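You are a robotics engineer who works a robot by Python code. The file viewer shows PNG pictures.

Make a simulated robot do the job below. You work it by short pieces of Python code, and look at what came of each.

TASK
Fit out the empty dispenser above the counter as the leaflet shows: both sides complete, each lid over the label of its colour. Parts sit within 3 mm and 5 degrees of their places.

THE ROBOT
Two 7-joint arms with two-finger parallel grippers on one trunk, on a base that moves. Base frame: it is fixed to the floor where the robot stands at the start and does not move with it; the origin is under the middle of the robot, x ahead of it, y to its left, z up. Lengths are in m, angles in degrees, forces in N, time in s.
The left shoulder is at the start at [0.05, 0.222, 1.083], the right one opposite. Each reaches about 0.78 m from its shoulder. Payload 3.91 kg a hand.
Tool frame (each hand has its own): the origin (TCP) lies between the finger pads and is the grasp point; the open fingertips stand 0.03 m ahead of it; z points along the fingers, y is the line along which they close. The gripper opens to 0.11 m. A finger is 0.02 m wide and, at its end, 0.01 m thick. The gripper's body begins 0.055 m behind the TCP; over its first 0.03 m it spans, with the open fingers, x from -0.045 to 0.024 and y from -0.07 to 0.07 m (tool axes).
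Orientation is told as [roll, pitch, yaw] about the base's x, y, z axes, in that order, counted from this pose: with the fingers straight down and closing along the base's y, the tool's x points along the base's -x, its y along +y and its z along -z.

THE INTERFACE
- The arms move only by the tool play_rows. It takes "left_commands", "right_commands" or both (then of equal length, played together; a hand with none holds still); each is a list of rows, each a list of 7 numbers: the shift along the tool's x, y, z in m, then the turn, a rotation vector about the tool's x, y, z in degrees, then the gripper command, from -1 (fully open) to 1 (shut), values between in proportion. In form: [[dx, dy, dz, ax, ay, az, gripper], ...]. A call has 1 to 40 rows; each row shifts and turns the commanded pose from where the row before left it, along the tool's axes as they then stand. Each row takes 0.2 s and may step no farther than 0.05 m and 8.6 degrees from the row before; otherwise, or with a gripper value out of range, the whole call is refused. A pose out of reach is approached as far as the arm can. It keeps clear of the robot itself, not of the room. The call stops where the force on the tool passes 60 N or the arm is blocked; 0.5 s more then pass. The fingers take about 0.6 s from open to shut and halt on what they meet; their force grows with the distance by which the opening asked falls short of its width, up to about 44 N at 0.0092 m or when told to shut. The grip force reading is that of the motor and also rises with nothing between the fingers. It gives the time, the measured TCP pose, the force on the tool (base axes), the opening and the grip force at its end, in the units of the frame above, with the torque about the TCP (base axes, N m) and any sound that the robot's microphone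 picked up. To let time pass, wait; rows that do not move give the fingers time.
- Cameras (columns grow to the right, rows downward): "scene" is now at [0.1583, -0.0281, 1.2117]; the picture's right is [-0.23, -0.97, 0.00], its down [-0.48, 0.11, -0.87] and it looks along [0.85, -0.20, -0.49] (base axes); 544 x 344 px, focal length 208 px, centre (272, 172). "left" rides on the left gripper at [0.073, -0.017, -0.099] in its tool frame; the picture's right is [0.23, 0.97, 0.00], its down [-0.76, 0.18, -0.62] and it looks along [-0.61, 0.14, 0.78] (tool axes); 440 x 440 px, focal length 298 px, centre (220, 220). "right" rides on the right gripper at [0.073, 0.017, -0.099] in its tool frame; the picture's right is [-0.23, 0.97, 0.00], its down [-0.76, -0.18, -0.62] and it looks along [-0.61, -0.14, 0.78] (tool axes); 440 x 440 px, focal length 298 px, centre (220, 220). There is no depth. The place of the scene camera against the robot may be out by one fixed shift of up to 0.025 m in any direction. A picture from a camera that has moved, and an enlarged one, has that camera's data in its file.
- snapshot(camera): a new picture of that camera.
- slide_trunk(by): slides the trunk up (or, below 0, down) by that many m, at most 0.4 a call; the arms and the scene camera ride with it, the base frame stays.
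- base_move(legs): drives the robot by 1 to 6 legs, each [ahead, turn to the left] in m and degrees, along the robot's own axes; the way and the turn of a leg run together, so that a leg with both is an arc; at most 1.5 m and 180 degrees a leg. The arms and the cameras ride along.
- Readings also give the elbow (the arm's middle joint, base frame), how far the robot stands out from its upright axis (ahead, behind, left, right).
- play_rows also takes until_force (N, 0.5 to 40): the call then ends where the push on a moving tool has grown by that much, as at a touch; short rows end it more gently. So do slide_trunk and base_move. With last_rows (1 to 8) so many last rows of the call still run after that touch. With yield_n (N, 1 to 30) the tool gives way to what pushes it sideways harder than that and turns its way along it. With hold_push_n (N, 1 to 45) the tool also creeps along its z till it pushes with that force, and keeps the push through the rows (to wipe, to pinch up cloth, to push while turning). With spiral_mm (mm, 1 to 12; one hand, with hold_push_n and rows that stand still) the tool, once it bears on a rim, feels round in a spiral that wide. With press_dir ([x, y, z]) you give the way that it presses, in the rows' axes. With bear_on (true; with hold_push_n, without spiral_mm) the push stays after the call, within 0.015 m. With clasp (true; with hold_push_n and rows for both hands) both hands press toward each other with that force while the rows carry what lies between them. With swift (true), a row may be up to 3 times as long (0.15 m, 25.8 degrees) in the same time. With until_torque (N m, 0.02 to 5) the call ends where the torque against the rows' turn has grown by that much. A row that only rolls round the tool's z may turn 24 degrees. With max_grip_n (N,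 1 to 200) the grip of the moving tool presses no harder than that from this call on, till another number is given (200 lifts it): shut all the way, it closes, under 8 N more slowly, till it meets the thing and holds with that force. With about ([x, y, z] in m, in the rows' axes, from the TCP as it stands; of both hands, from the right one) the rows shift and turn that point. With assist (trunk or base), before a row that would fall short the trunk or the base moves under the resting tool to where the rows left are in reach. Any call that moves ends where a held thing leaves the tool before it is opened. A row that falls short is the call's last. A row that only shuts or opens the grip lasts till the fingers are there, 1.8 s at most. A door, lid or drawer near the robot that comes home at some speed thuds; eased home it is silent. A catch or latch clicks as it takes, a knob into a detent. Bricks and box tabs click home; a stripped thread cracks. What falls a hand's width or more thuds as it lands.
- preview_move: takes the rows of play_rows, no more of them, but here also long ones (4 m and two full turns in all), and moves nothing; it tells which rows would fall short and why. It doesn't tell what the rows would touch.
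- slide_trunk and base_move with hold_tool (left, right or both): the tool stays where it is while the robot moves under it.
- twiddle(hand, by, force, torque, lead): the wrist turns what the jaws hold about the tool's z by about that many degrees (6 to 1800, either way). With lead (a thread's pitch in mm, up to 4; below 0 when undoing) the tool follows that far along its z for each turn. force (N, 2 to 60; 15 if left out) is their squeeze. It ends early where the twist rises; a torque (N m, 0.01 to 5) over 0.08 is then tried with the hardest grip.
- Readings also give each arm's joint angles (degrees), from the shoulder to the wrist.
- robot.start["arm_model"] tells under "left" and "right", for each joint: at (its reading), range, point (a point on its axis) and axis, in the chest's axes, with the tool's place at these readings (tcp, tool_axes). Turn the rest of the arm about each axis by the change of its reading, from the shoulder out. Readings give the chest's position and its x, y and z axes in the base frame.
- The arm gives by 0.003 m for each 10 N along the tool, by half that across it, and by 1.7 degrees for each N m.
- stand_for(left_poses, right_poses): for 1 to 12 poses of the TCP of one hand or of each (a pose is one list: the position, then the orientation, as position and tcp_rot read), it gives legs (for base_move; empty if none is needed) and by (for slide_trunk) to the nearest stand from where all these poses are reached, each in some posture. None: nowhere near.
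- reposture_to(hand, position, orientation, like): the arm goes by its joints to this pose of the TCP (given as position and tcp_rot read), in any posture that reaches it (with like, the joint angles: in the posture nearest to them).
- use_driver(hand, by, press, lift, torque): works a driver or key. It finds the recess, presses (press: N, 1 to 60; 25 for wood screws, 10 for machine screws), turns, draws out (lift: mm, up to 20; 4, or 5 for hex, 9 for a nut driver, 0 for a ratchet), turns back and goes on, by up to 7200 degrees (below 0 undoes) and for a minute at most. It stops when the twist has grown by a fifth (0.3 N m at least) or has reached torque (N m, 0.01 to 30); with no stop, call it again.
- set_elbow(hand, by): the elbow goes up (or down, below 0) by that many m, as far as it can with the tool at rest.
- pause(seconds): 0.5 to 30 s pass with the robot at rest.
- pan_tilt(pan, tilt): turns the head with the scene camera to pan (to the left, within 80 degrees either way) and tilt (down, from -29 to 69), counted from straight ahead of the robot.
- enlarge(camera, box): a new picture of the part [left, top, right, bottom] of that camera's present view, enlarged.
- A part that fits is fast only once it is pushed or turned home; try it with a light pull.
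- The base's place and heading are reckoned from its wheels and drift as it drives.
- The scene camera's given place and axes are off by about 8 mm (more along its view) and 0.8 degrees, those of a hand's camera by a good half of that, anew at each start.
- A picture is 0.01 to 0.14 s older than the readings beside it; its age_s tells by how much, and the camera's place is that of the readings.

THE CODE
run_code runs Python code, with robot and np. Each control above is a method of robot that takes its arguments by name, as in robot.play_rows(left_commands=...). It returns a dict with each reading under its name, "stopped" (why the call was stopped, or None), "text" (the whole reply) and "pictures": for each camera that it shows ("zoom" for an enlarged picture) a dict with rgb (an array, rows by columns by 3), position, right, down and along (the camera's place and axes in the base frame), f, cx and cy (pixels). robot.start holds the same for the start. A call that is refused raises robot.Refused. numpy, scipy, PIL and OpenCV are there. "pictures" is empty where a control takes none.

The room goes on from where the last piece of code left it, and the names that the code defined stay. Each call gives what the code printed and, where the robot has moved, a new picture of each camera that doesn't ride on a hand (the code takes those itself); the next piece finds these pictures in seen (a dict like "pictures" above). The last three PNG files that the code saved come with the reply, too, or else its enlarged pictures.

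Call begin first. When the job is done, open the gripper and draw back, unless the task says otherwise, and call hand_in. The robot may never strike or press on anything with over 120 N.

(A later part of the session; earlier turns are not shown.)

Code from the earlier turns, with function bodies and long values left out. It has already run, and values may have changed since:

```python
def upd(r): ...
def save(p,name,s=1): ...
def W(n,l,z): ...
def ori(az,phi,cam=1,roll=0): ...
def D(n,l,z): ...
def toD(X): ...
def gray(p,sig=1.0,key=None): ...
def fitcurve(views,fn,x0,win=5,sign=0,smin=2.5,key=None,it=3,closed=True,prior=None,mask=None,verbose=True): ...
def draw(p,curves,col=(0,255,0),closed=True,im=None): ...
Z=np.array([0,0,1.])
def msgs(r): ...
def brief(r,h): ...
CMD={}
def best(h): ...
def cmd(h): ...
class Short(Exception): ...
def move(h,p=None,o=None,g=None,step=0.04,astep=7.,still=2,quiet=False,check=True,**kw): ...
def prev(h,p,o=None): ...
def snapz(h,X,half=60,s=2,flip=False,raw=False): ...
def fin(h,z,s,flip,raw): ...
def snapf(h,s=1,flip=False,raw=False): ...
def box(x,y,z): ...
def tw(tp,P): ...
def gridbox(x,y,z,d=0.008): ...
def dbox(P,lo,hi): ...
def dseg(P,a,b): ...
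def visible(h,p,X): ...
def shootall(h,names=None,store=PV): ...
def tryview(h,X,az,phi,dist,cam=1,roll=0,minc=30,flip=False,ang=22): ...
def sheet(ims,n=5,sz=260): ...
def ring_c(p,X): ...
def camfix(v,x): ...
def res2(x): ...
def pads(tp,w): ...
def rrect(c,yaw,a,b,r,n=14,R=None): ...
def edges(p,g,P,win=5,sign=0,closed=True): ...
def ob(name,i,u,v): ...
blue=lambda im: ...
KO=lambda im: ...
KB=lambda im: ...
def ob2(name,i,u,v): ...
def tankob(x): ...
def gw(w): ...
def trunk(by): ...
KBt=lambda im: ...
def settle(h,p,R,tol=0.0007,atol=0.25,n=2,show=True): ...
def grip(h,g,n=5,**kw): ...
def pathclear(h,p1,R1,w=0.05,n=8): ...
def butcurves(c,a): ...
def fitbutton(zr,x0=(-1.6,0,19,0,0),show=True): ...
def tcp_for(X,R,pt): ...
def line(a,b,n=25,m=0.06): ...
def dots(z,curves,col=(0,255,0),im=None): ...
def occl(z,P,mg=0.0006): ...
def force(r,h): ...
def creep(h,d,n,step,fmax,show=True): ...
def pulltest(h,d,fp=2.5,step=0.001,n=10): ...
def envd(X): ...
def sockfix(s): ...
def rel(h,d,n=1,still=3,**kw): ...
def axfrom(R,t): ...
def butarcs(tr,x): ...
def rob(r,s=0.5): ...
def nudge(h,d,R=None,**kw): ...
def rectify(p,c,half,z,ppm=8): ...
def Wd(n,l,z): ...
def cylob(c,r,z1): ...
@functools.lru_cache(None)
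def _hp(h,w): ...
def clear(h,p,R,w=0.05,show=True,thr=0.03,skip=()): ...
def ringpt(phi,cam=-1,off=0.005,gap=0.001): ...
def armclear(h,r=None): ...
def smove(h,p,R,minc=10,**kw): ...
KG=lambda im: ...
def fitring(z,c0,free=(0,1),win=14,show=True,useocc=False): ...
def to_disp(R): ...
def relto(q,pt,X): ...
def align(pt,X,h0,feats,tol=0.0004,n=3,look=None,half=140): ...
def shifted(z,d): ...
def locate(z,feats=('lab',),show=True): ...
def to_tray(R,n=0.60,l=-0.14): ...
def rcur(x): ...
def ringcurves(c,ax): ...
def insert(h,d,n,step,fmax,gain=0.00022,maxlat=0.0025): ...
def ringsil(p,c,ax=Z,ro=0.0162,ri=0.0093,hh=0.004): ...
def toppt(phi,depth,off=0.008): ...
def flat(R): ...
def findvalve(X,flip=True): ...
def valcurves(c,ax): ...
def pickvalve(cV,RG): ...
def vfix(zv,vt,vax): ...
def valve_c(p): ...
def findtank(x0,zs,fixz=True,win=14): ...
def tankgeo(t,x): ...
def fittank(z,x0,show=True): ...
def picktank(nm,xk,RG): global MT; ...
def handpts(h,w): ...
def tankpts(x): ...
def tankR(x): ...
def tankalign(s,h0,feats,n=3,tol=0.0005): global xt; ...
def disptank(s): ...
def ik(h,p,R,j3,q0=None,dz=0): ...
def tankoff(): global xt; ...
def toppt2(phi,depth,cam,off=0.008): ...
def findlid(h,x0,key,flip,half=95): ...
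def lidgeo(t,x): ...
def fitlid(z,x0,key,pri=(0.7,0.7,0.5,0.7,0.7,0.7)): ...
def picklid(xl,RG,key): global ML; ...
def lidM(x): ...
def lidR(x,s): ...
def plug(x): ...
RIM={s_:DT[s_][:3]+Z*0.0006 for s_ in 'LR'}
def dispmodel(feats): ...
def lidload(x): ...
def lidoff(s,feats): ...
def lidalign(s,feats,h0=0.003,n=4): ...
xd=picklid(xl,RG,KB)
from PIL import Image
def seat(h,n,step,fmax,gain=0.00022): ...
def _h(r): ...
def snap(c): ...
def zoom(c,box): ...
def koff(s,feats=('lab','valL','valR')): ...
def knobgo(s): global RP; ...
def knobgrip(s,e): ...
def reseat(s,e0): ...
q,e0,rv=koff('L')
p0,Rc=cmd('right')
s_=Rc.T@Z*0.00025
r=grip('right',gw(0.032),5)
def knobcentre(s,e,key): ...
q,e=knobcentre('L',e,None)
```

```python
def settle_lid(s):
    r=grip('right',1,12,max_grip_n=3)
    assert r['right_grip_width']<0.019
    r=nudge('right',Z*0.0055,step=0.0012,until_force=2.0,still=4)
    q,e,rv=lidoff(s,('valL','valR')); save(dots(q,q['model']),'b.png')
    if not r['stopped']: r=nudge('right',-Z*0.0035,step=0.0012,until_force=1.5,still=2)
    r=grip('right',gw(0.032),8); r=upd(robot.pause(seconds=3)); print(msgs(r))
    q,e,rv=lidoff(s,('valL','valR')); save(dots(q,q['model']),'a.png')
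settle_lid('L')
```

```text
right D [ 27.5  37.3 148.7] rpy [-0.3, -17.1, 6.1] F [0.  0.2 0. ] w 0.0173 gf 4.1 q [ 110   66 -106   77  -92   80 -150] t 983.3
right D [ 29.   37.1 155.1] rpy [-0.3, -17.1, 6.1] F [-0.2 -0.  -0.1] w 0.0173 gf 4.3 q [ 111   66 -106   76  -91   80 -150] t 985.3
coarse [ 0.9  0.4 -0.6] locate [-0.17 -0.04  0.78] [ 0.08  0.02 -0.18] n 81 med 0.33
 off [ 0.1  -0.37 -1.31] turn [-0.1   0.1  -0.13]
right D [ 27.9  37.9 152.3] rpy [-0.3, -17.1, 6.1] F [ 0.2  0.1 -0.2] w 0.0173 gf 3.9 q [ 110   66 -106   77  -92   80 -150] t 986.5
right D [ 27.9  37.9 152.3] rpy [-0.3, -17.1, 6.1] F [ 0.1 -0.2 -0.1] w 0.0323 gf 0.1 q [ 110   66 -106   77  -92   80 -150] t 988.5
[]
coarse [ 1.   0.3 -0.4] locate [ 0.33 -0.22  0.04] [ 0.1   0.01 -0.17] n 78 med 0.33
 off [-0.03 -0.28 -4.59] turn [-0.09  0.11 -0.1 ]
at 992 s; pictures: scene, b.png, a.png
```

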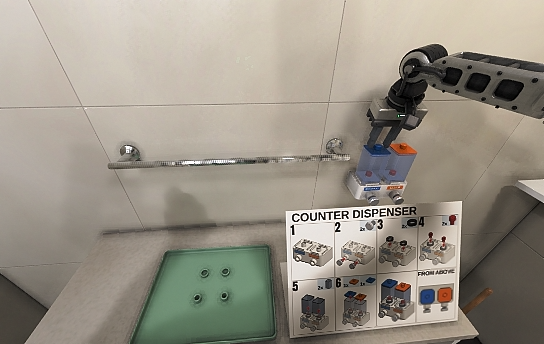

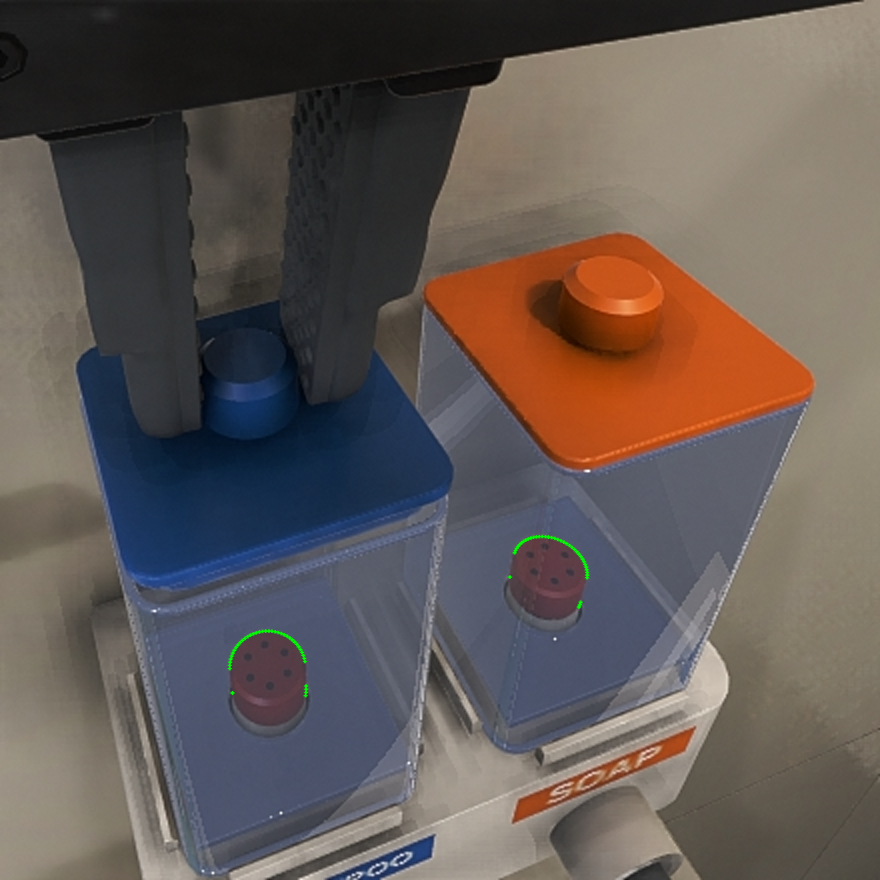

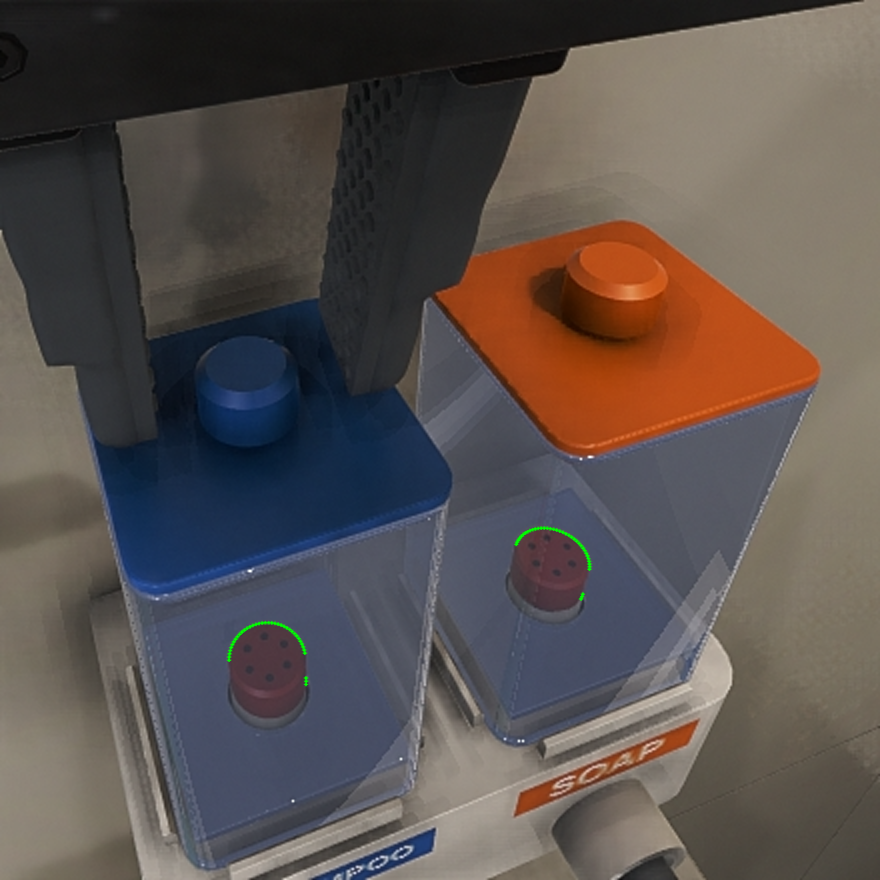

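```python
r=nudge('right',Z*0.043,step=0.008,until_force=3)
RP=lidR(xd,'R'); ph=tcp_for(RIM['R'],RP,plug(xd))-Z*0.0076
smove('right',ph+Z*0.045,RP)
q,e=knobgo('R')
q,e=knobcentre('R',e,None); save(dots(q,q['model']),'a.png')
```

```text
right D [ 28.3  38.6 194.8] rpy [-0.3, -17.1, 6.1] F [-0.2 -0.1  0.6] w 0.0323 gf 0.2 q [ 114   64 -104   74  -91   86 -152] t 993.7
path (19.7, 'body', 'wall')
right D [ 28.7 -37.1 194.5] rpy [-0.4, -17.1, 5.8] F [-0.3 -0.6 -0.4] w 0.0323 gf 0.0 q [ 117   68 -107   64  -90   85 -164] t 994.7
   elbow [ 0.437 -0.677  1.286] (58, 'fore', 'wall')
[ 29.3072 -37.4905 148.7945]
path (17.1, 'finger', 'lidR')
right D [ 27.4 -39.  177.5] rpy [-0.5, -17.1, 5.7] F [-0.2 -0.1 -0.8] w 0.0323 gf 0.0 q [ 115   69 -107   66  -90   83 -164] t 995.3
   elbow [ 0.432 -0.68   1.275] (58, 'fore', 'wall')
coarse [1.6 1.  0.1] locate [-0.26 -0.38  0.06] [ 0.1   0.02 -0.19] n 78 med 0.48
 off [ 0.18 -0.8  21.06] turn [-0.26  0.11 -0.08]
right D [ 28.7 -37.6 149.6] rpy [-0.5, -17.1, 5.7] F [-0.1  0.3  0.3] w 0.0323 gf 0.1 q [ 112   70 -108   68  -90   79 -162] t 997.2
coarse [ 1.1  0.6 -0.4] locate [-0.06 -0.27 -0.12] [ 0.12  0.02 -0.21] n 97 med 0.48
 off [ 0.47 -0.08 -6.43] turn [-0.23  0.12 -0.03]
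at 997 s; pictures: scene, a.png
```

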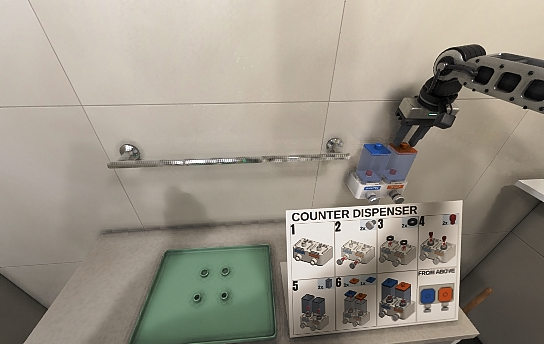

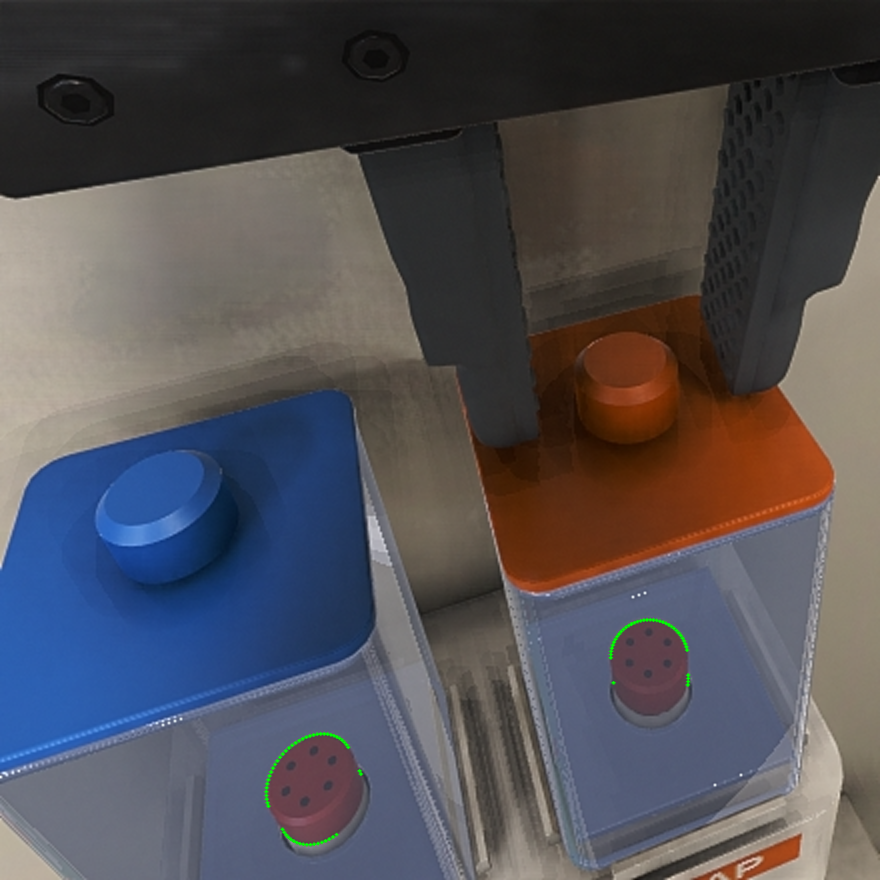

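```python
settle_lid('R')
```

```text
right D [ 28.6 -37.7 149.4] rpy [-0.5, -17.1, 5.7] F [ 0.  -0.  -0.1] w 0.0171 gf 5.8 q [ 112   70 -108   68  -90   79 -162] t 1000.8
right D [ 28.2 -37.6 155.9] rpy [-0.5, -17.1, 5.7] F [ 0.2 -0.3 -0. ] w 0.0171 gf 5.2 q [ 112   70 -107   67  -90   80 -163] t 1002.8
coarse [ 1.5 -0.5  0.7] locate [ 0.01 -0.06 -0.67] [ 0.12  0.02 -0.21] n 94 med 0.36
 off [ 0.27 -0.39 -0.81] turn [-0.23  0.16 -0.03]
right D [ 28.5 -37.7 152.5] rpy [-0.5, -17.1, 5.7] F [ 0.2 -0.1 -0.3] w 0.0171 gf 5.7 q [ 112   70 -107   68  -90   80 -163] t 1004.0
right D [ 28.5 -37.7 152.5] rpy [-0.5, -17.1, 5.7] F [-0.1 -0.1  0.1] w 0.0321 gf 0.1 q [ 112   70 -107   68  -90   80 -163] t 1006.0
[]
coarse [ 1.  -0.3 -0.2] locate [ 0.13 -0.03 -0.34] [ 0.13  0.02 -0.21] n 99 med 0.43
 off [ 0.19 -0.38 -4.37] turn [-0.22  0.14 -0.06]
at 1009 s; pictures: scene, b.png, a.png
```

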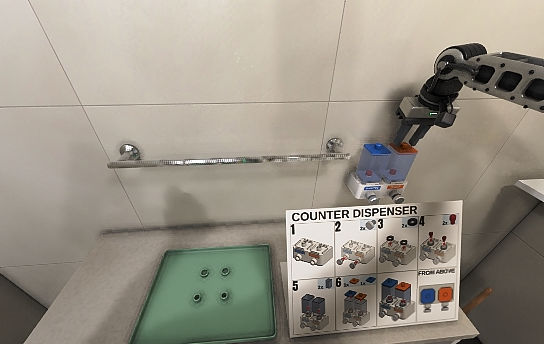

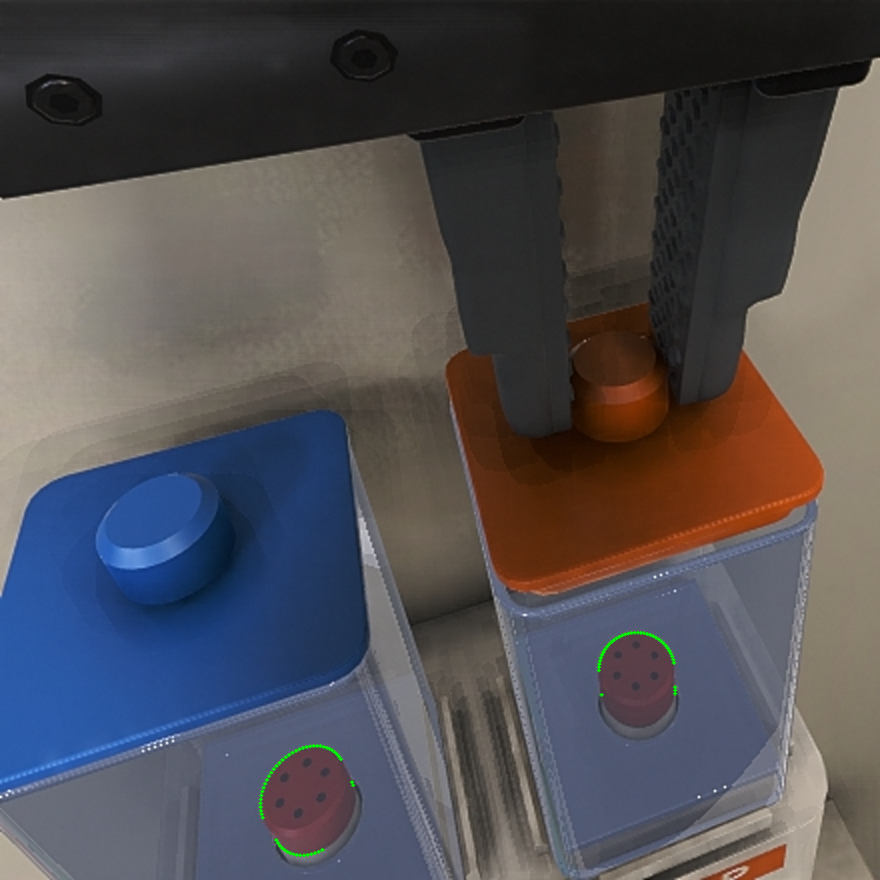

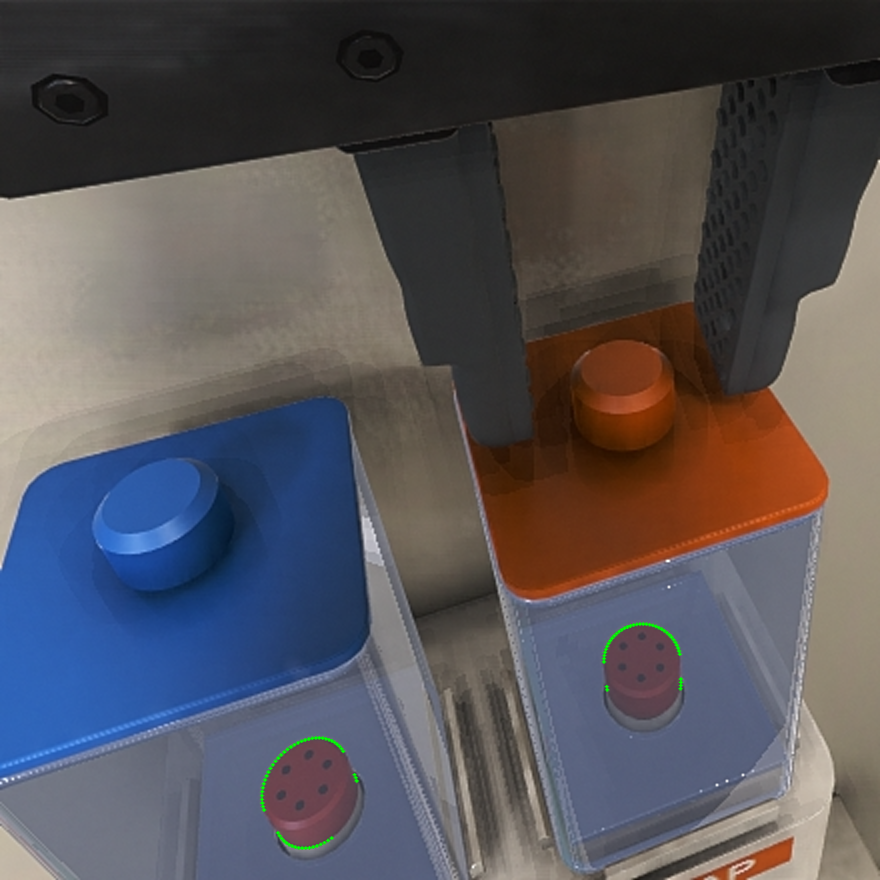

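```python
r=nudge('right',Z*0.05,step=0.008,until_force=3)
smove('right',D(-0.06,-0.01,0.21),ori(-6,25,-1),g=-1)
smove('right',D(-0.085,-0.012,0.145),ori(-8,50,-1))
z2=snapz('right',D(0.02,0.0,0.065),130,2,True); save(z2['rgb'],'a.png')
smove('right',D(-0.095,-0.012,0.14),ori(-8,36,-1))
z1=snapz('right',D(0.01,0.0,0.035),150,2,True); save(z1['rgb'],'b.png')
```

```text
right D [ 29.3 -39.4 202. ] rpy [-0.5, -17.1, 5.7] F [-0.1  0.1  0. ] w 0.0321 gf 0.0 q [ 116   68 -105   64  -90   87 -164] t 1011.5
path (19.8, 'body', 'wall')
right D [-62.1 -11.3 211.6] rpy [-0.1, -25.2, 5.2] F [-0.6  0.7  0.1] w 0.11 gf 0.0 q [ 122   87 -100  100  -98   90 -148] t 1012.7
   elbow [ 0.356 -0.729  1.247] (172, 'fore', 'wall')
path (57.2, 'finger', 'dtL')
right D [-85.3 -14.2 146.4] rpy [-0.6, -49.9, 3.8] F [ 0.  -0.2 -0.4] w 0.11 gf 0.0 q [ 120  109 -113  125 -129   63 -134] t 1013.9
   elbow [ 0.262 -0.745  1.19 ] (185, 'fore', 'leaflet')
path (57.2, 'finger', 'dtL')
right D [-95.4 -13.  140.5] rpy [-0.2, -36.1, 3.6] F [ 0.1  0.1 -0.1] w 0.11 gf 0.0 q [ 119  104 -108  120 -114   74 -139] t 1015.0
   elbow [ 0.285 -0.745  1.203] (200, 'fore', 'leaflet')
at 1015 s; pictures: scene, a.png, b.png
```

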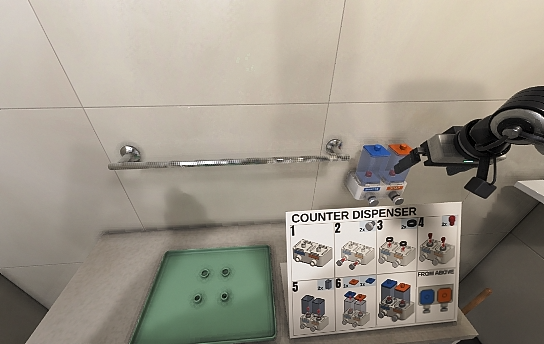

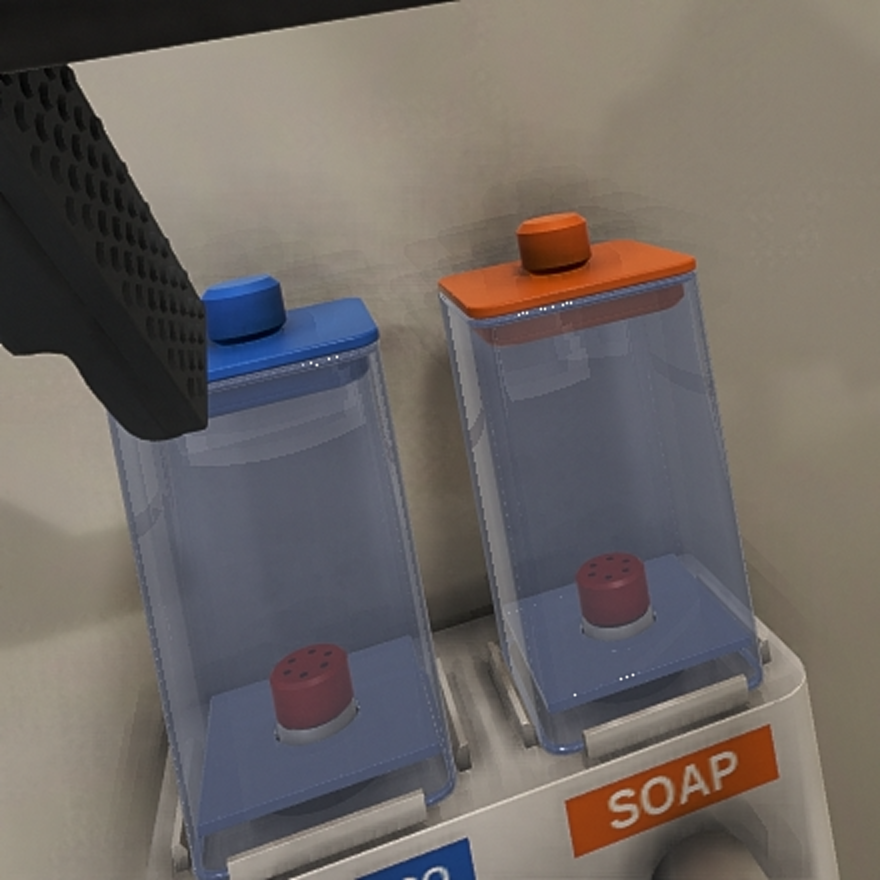

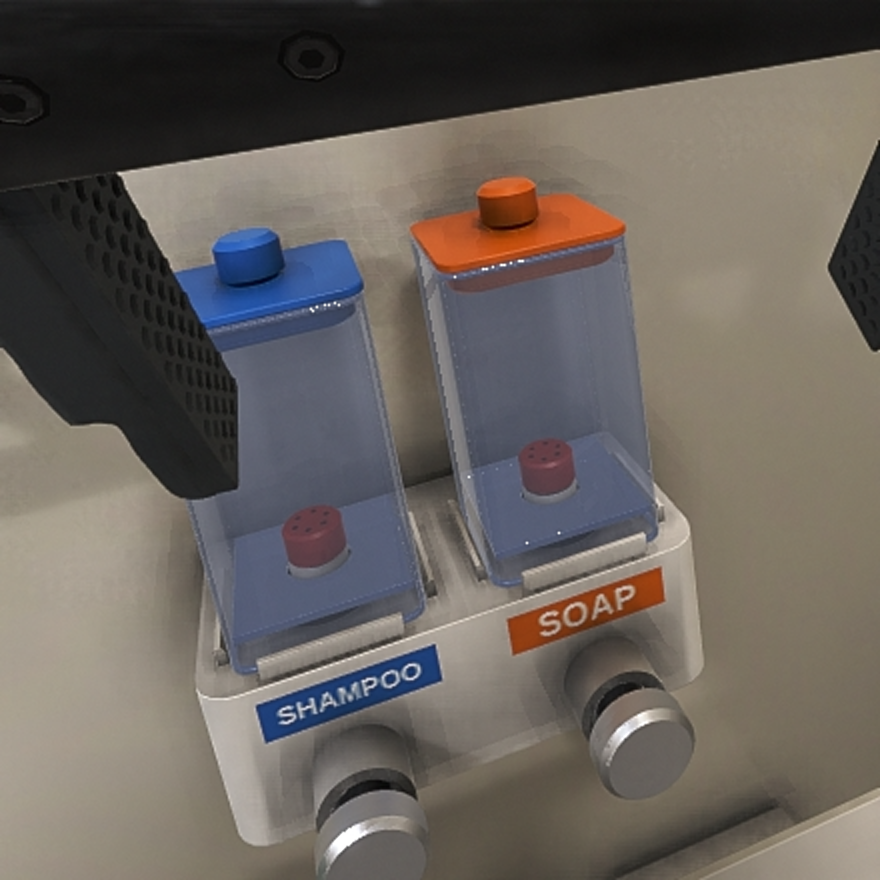

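```python
smove('right',W(0.60,-0.54,1.20),ori(-8,25,-1))
r=grip('left',-1,5)
r=upd(robot.pause(seconds=10)); print(msgs(r), r['left_grip_width'], r['right_grip_width'])
z=zoom('scene',[325,125,445,215]); Image.fromarray(z['rgb']).resize((z['rgb'].shape[1]*2,z['rgb'].shape[0]*2),Image.LANCZOS).save('a.png')
z=zoom('scene',[270,200,480,340]); Image.fromarray(z['rgb']).resize((z['rgb'].shape[1]*2,z['rgb'].shape[0]*2),Image.LANCZOS).save('b.png')
```

```text
path (60.2, 'finger', 'leaflet')
right D [-142.4   70.1  232.5] rpy [-0.3, -25.2, 3.4] F [-0.3  0.   0.3] w 0.11 gf 0.1 q [ 124   89  -94  124  -94  101 -125] t 1016.7
   elbow [ 0.349 -0.729  1.25 ] (254, 'fore', 'wall')
left D [-291.5  771.   109. ] rpy [0.2, 20.1, 161.3] F [-0.2  0.2 -0. ] w 0.11 gf 0.0 q [ 39  74 -28 118 -92  86  -8] t 1018.2
[] 0.11 0.11
at 1028 s; pictures: scene, a.png, b.png
```

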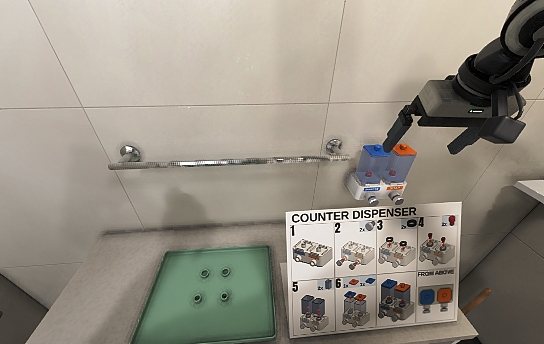

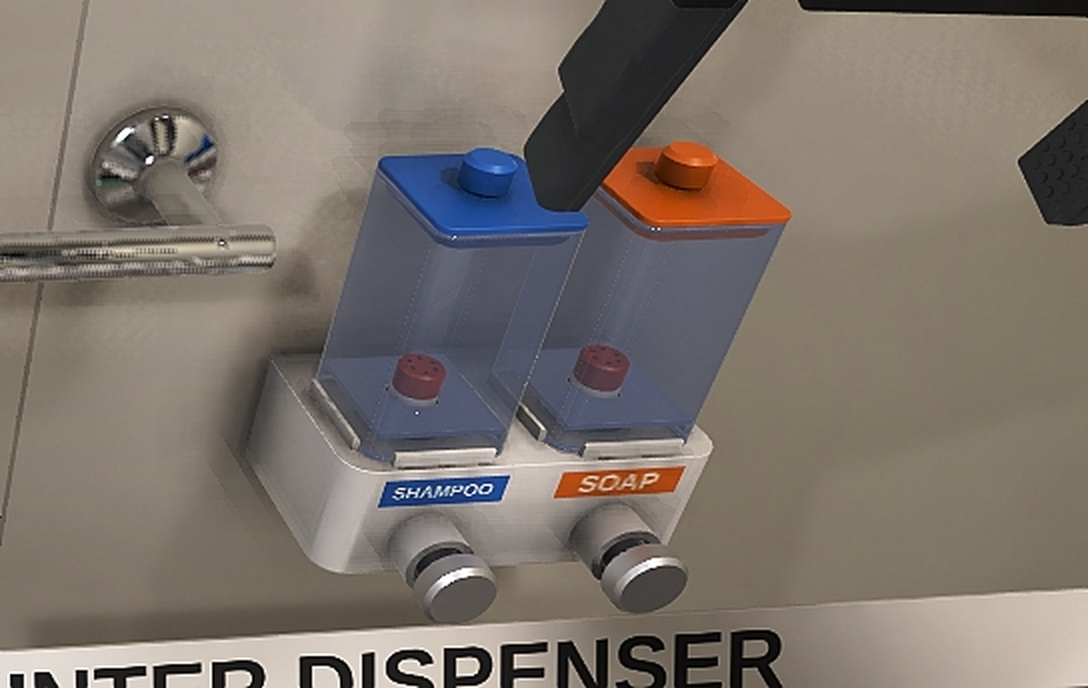

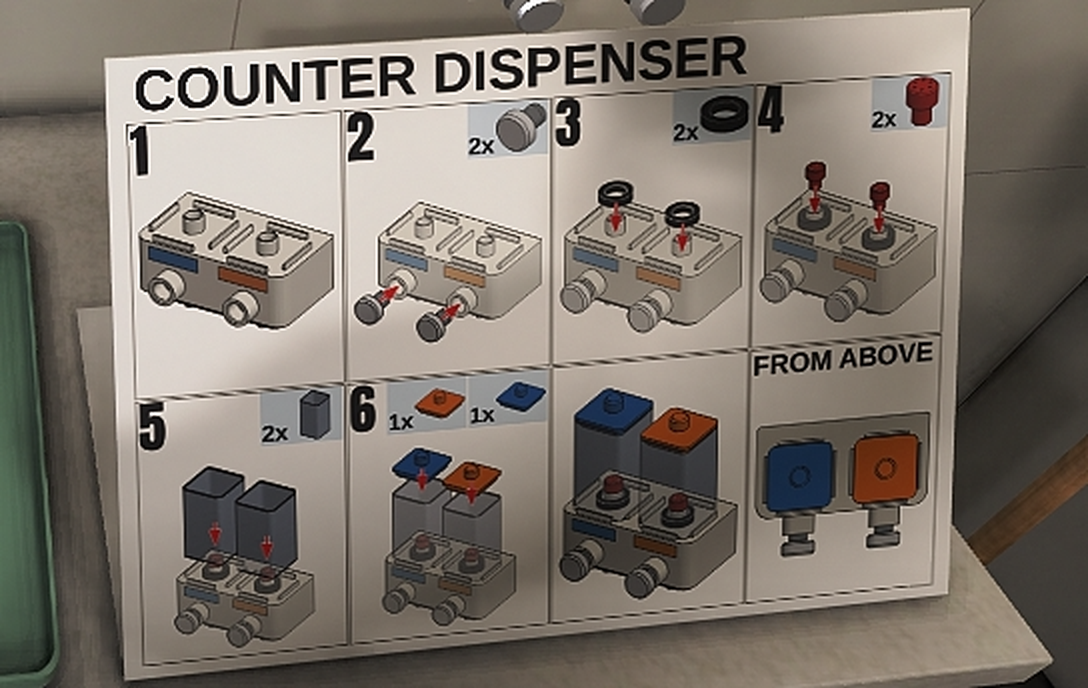

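Request:
hand_in()

```text
Handed in.
```

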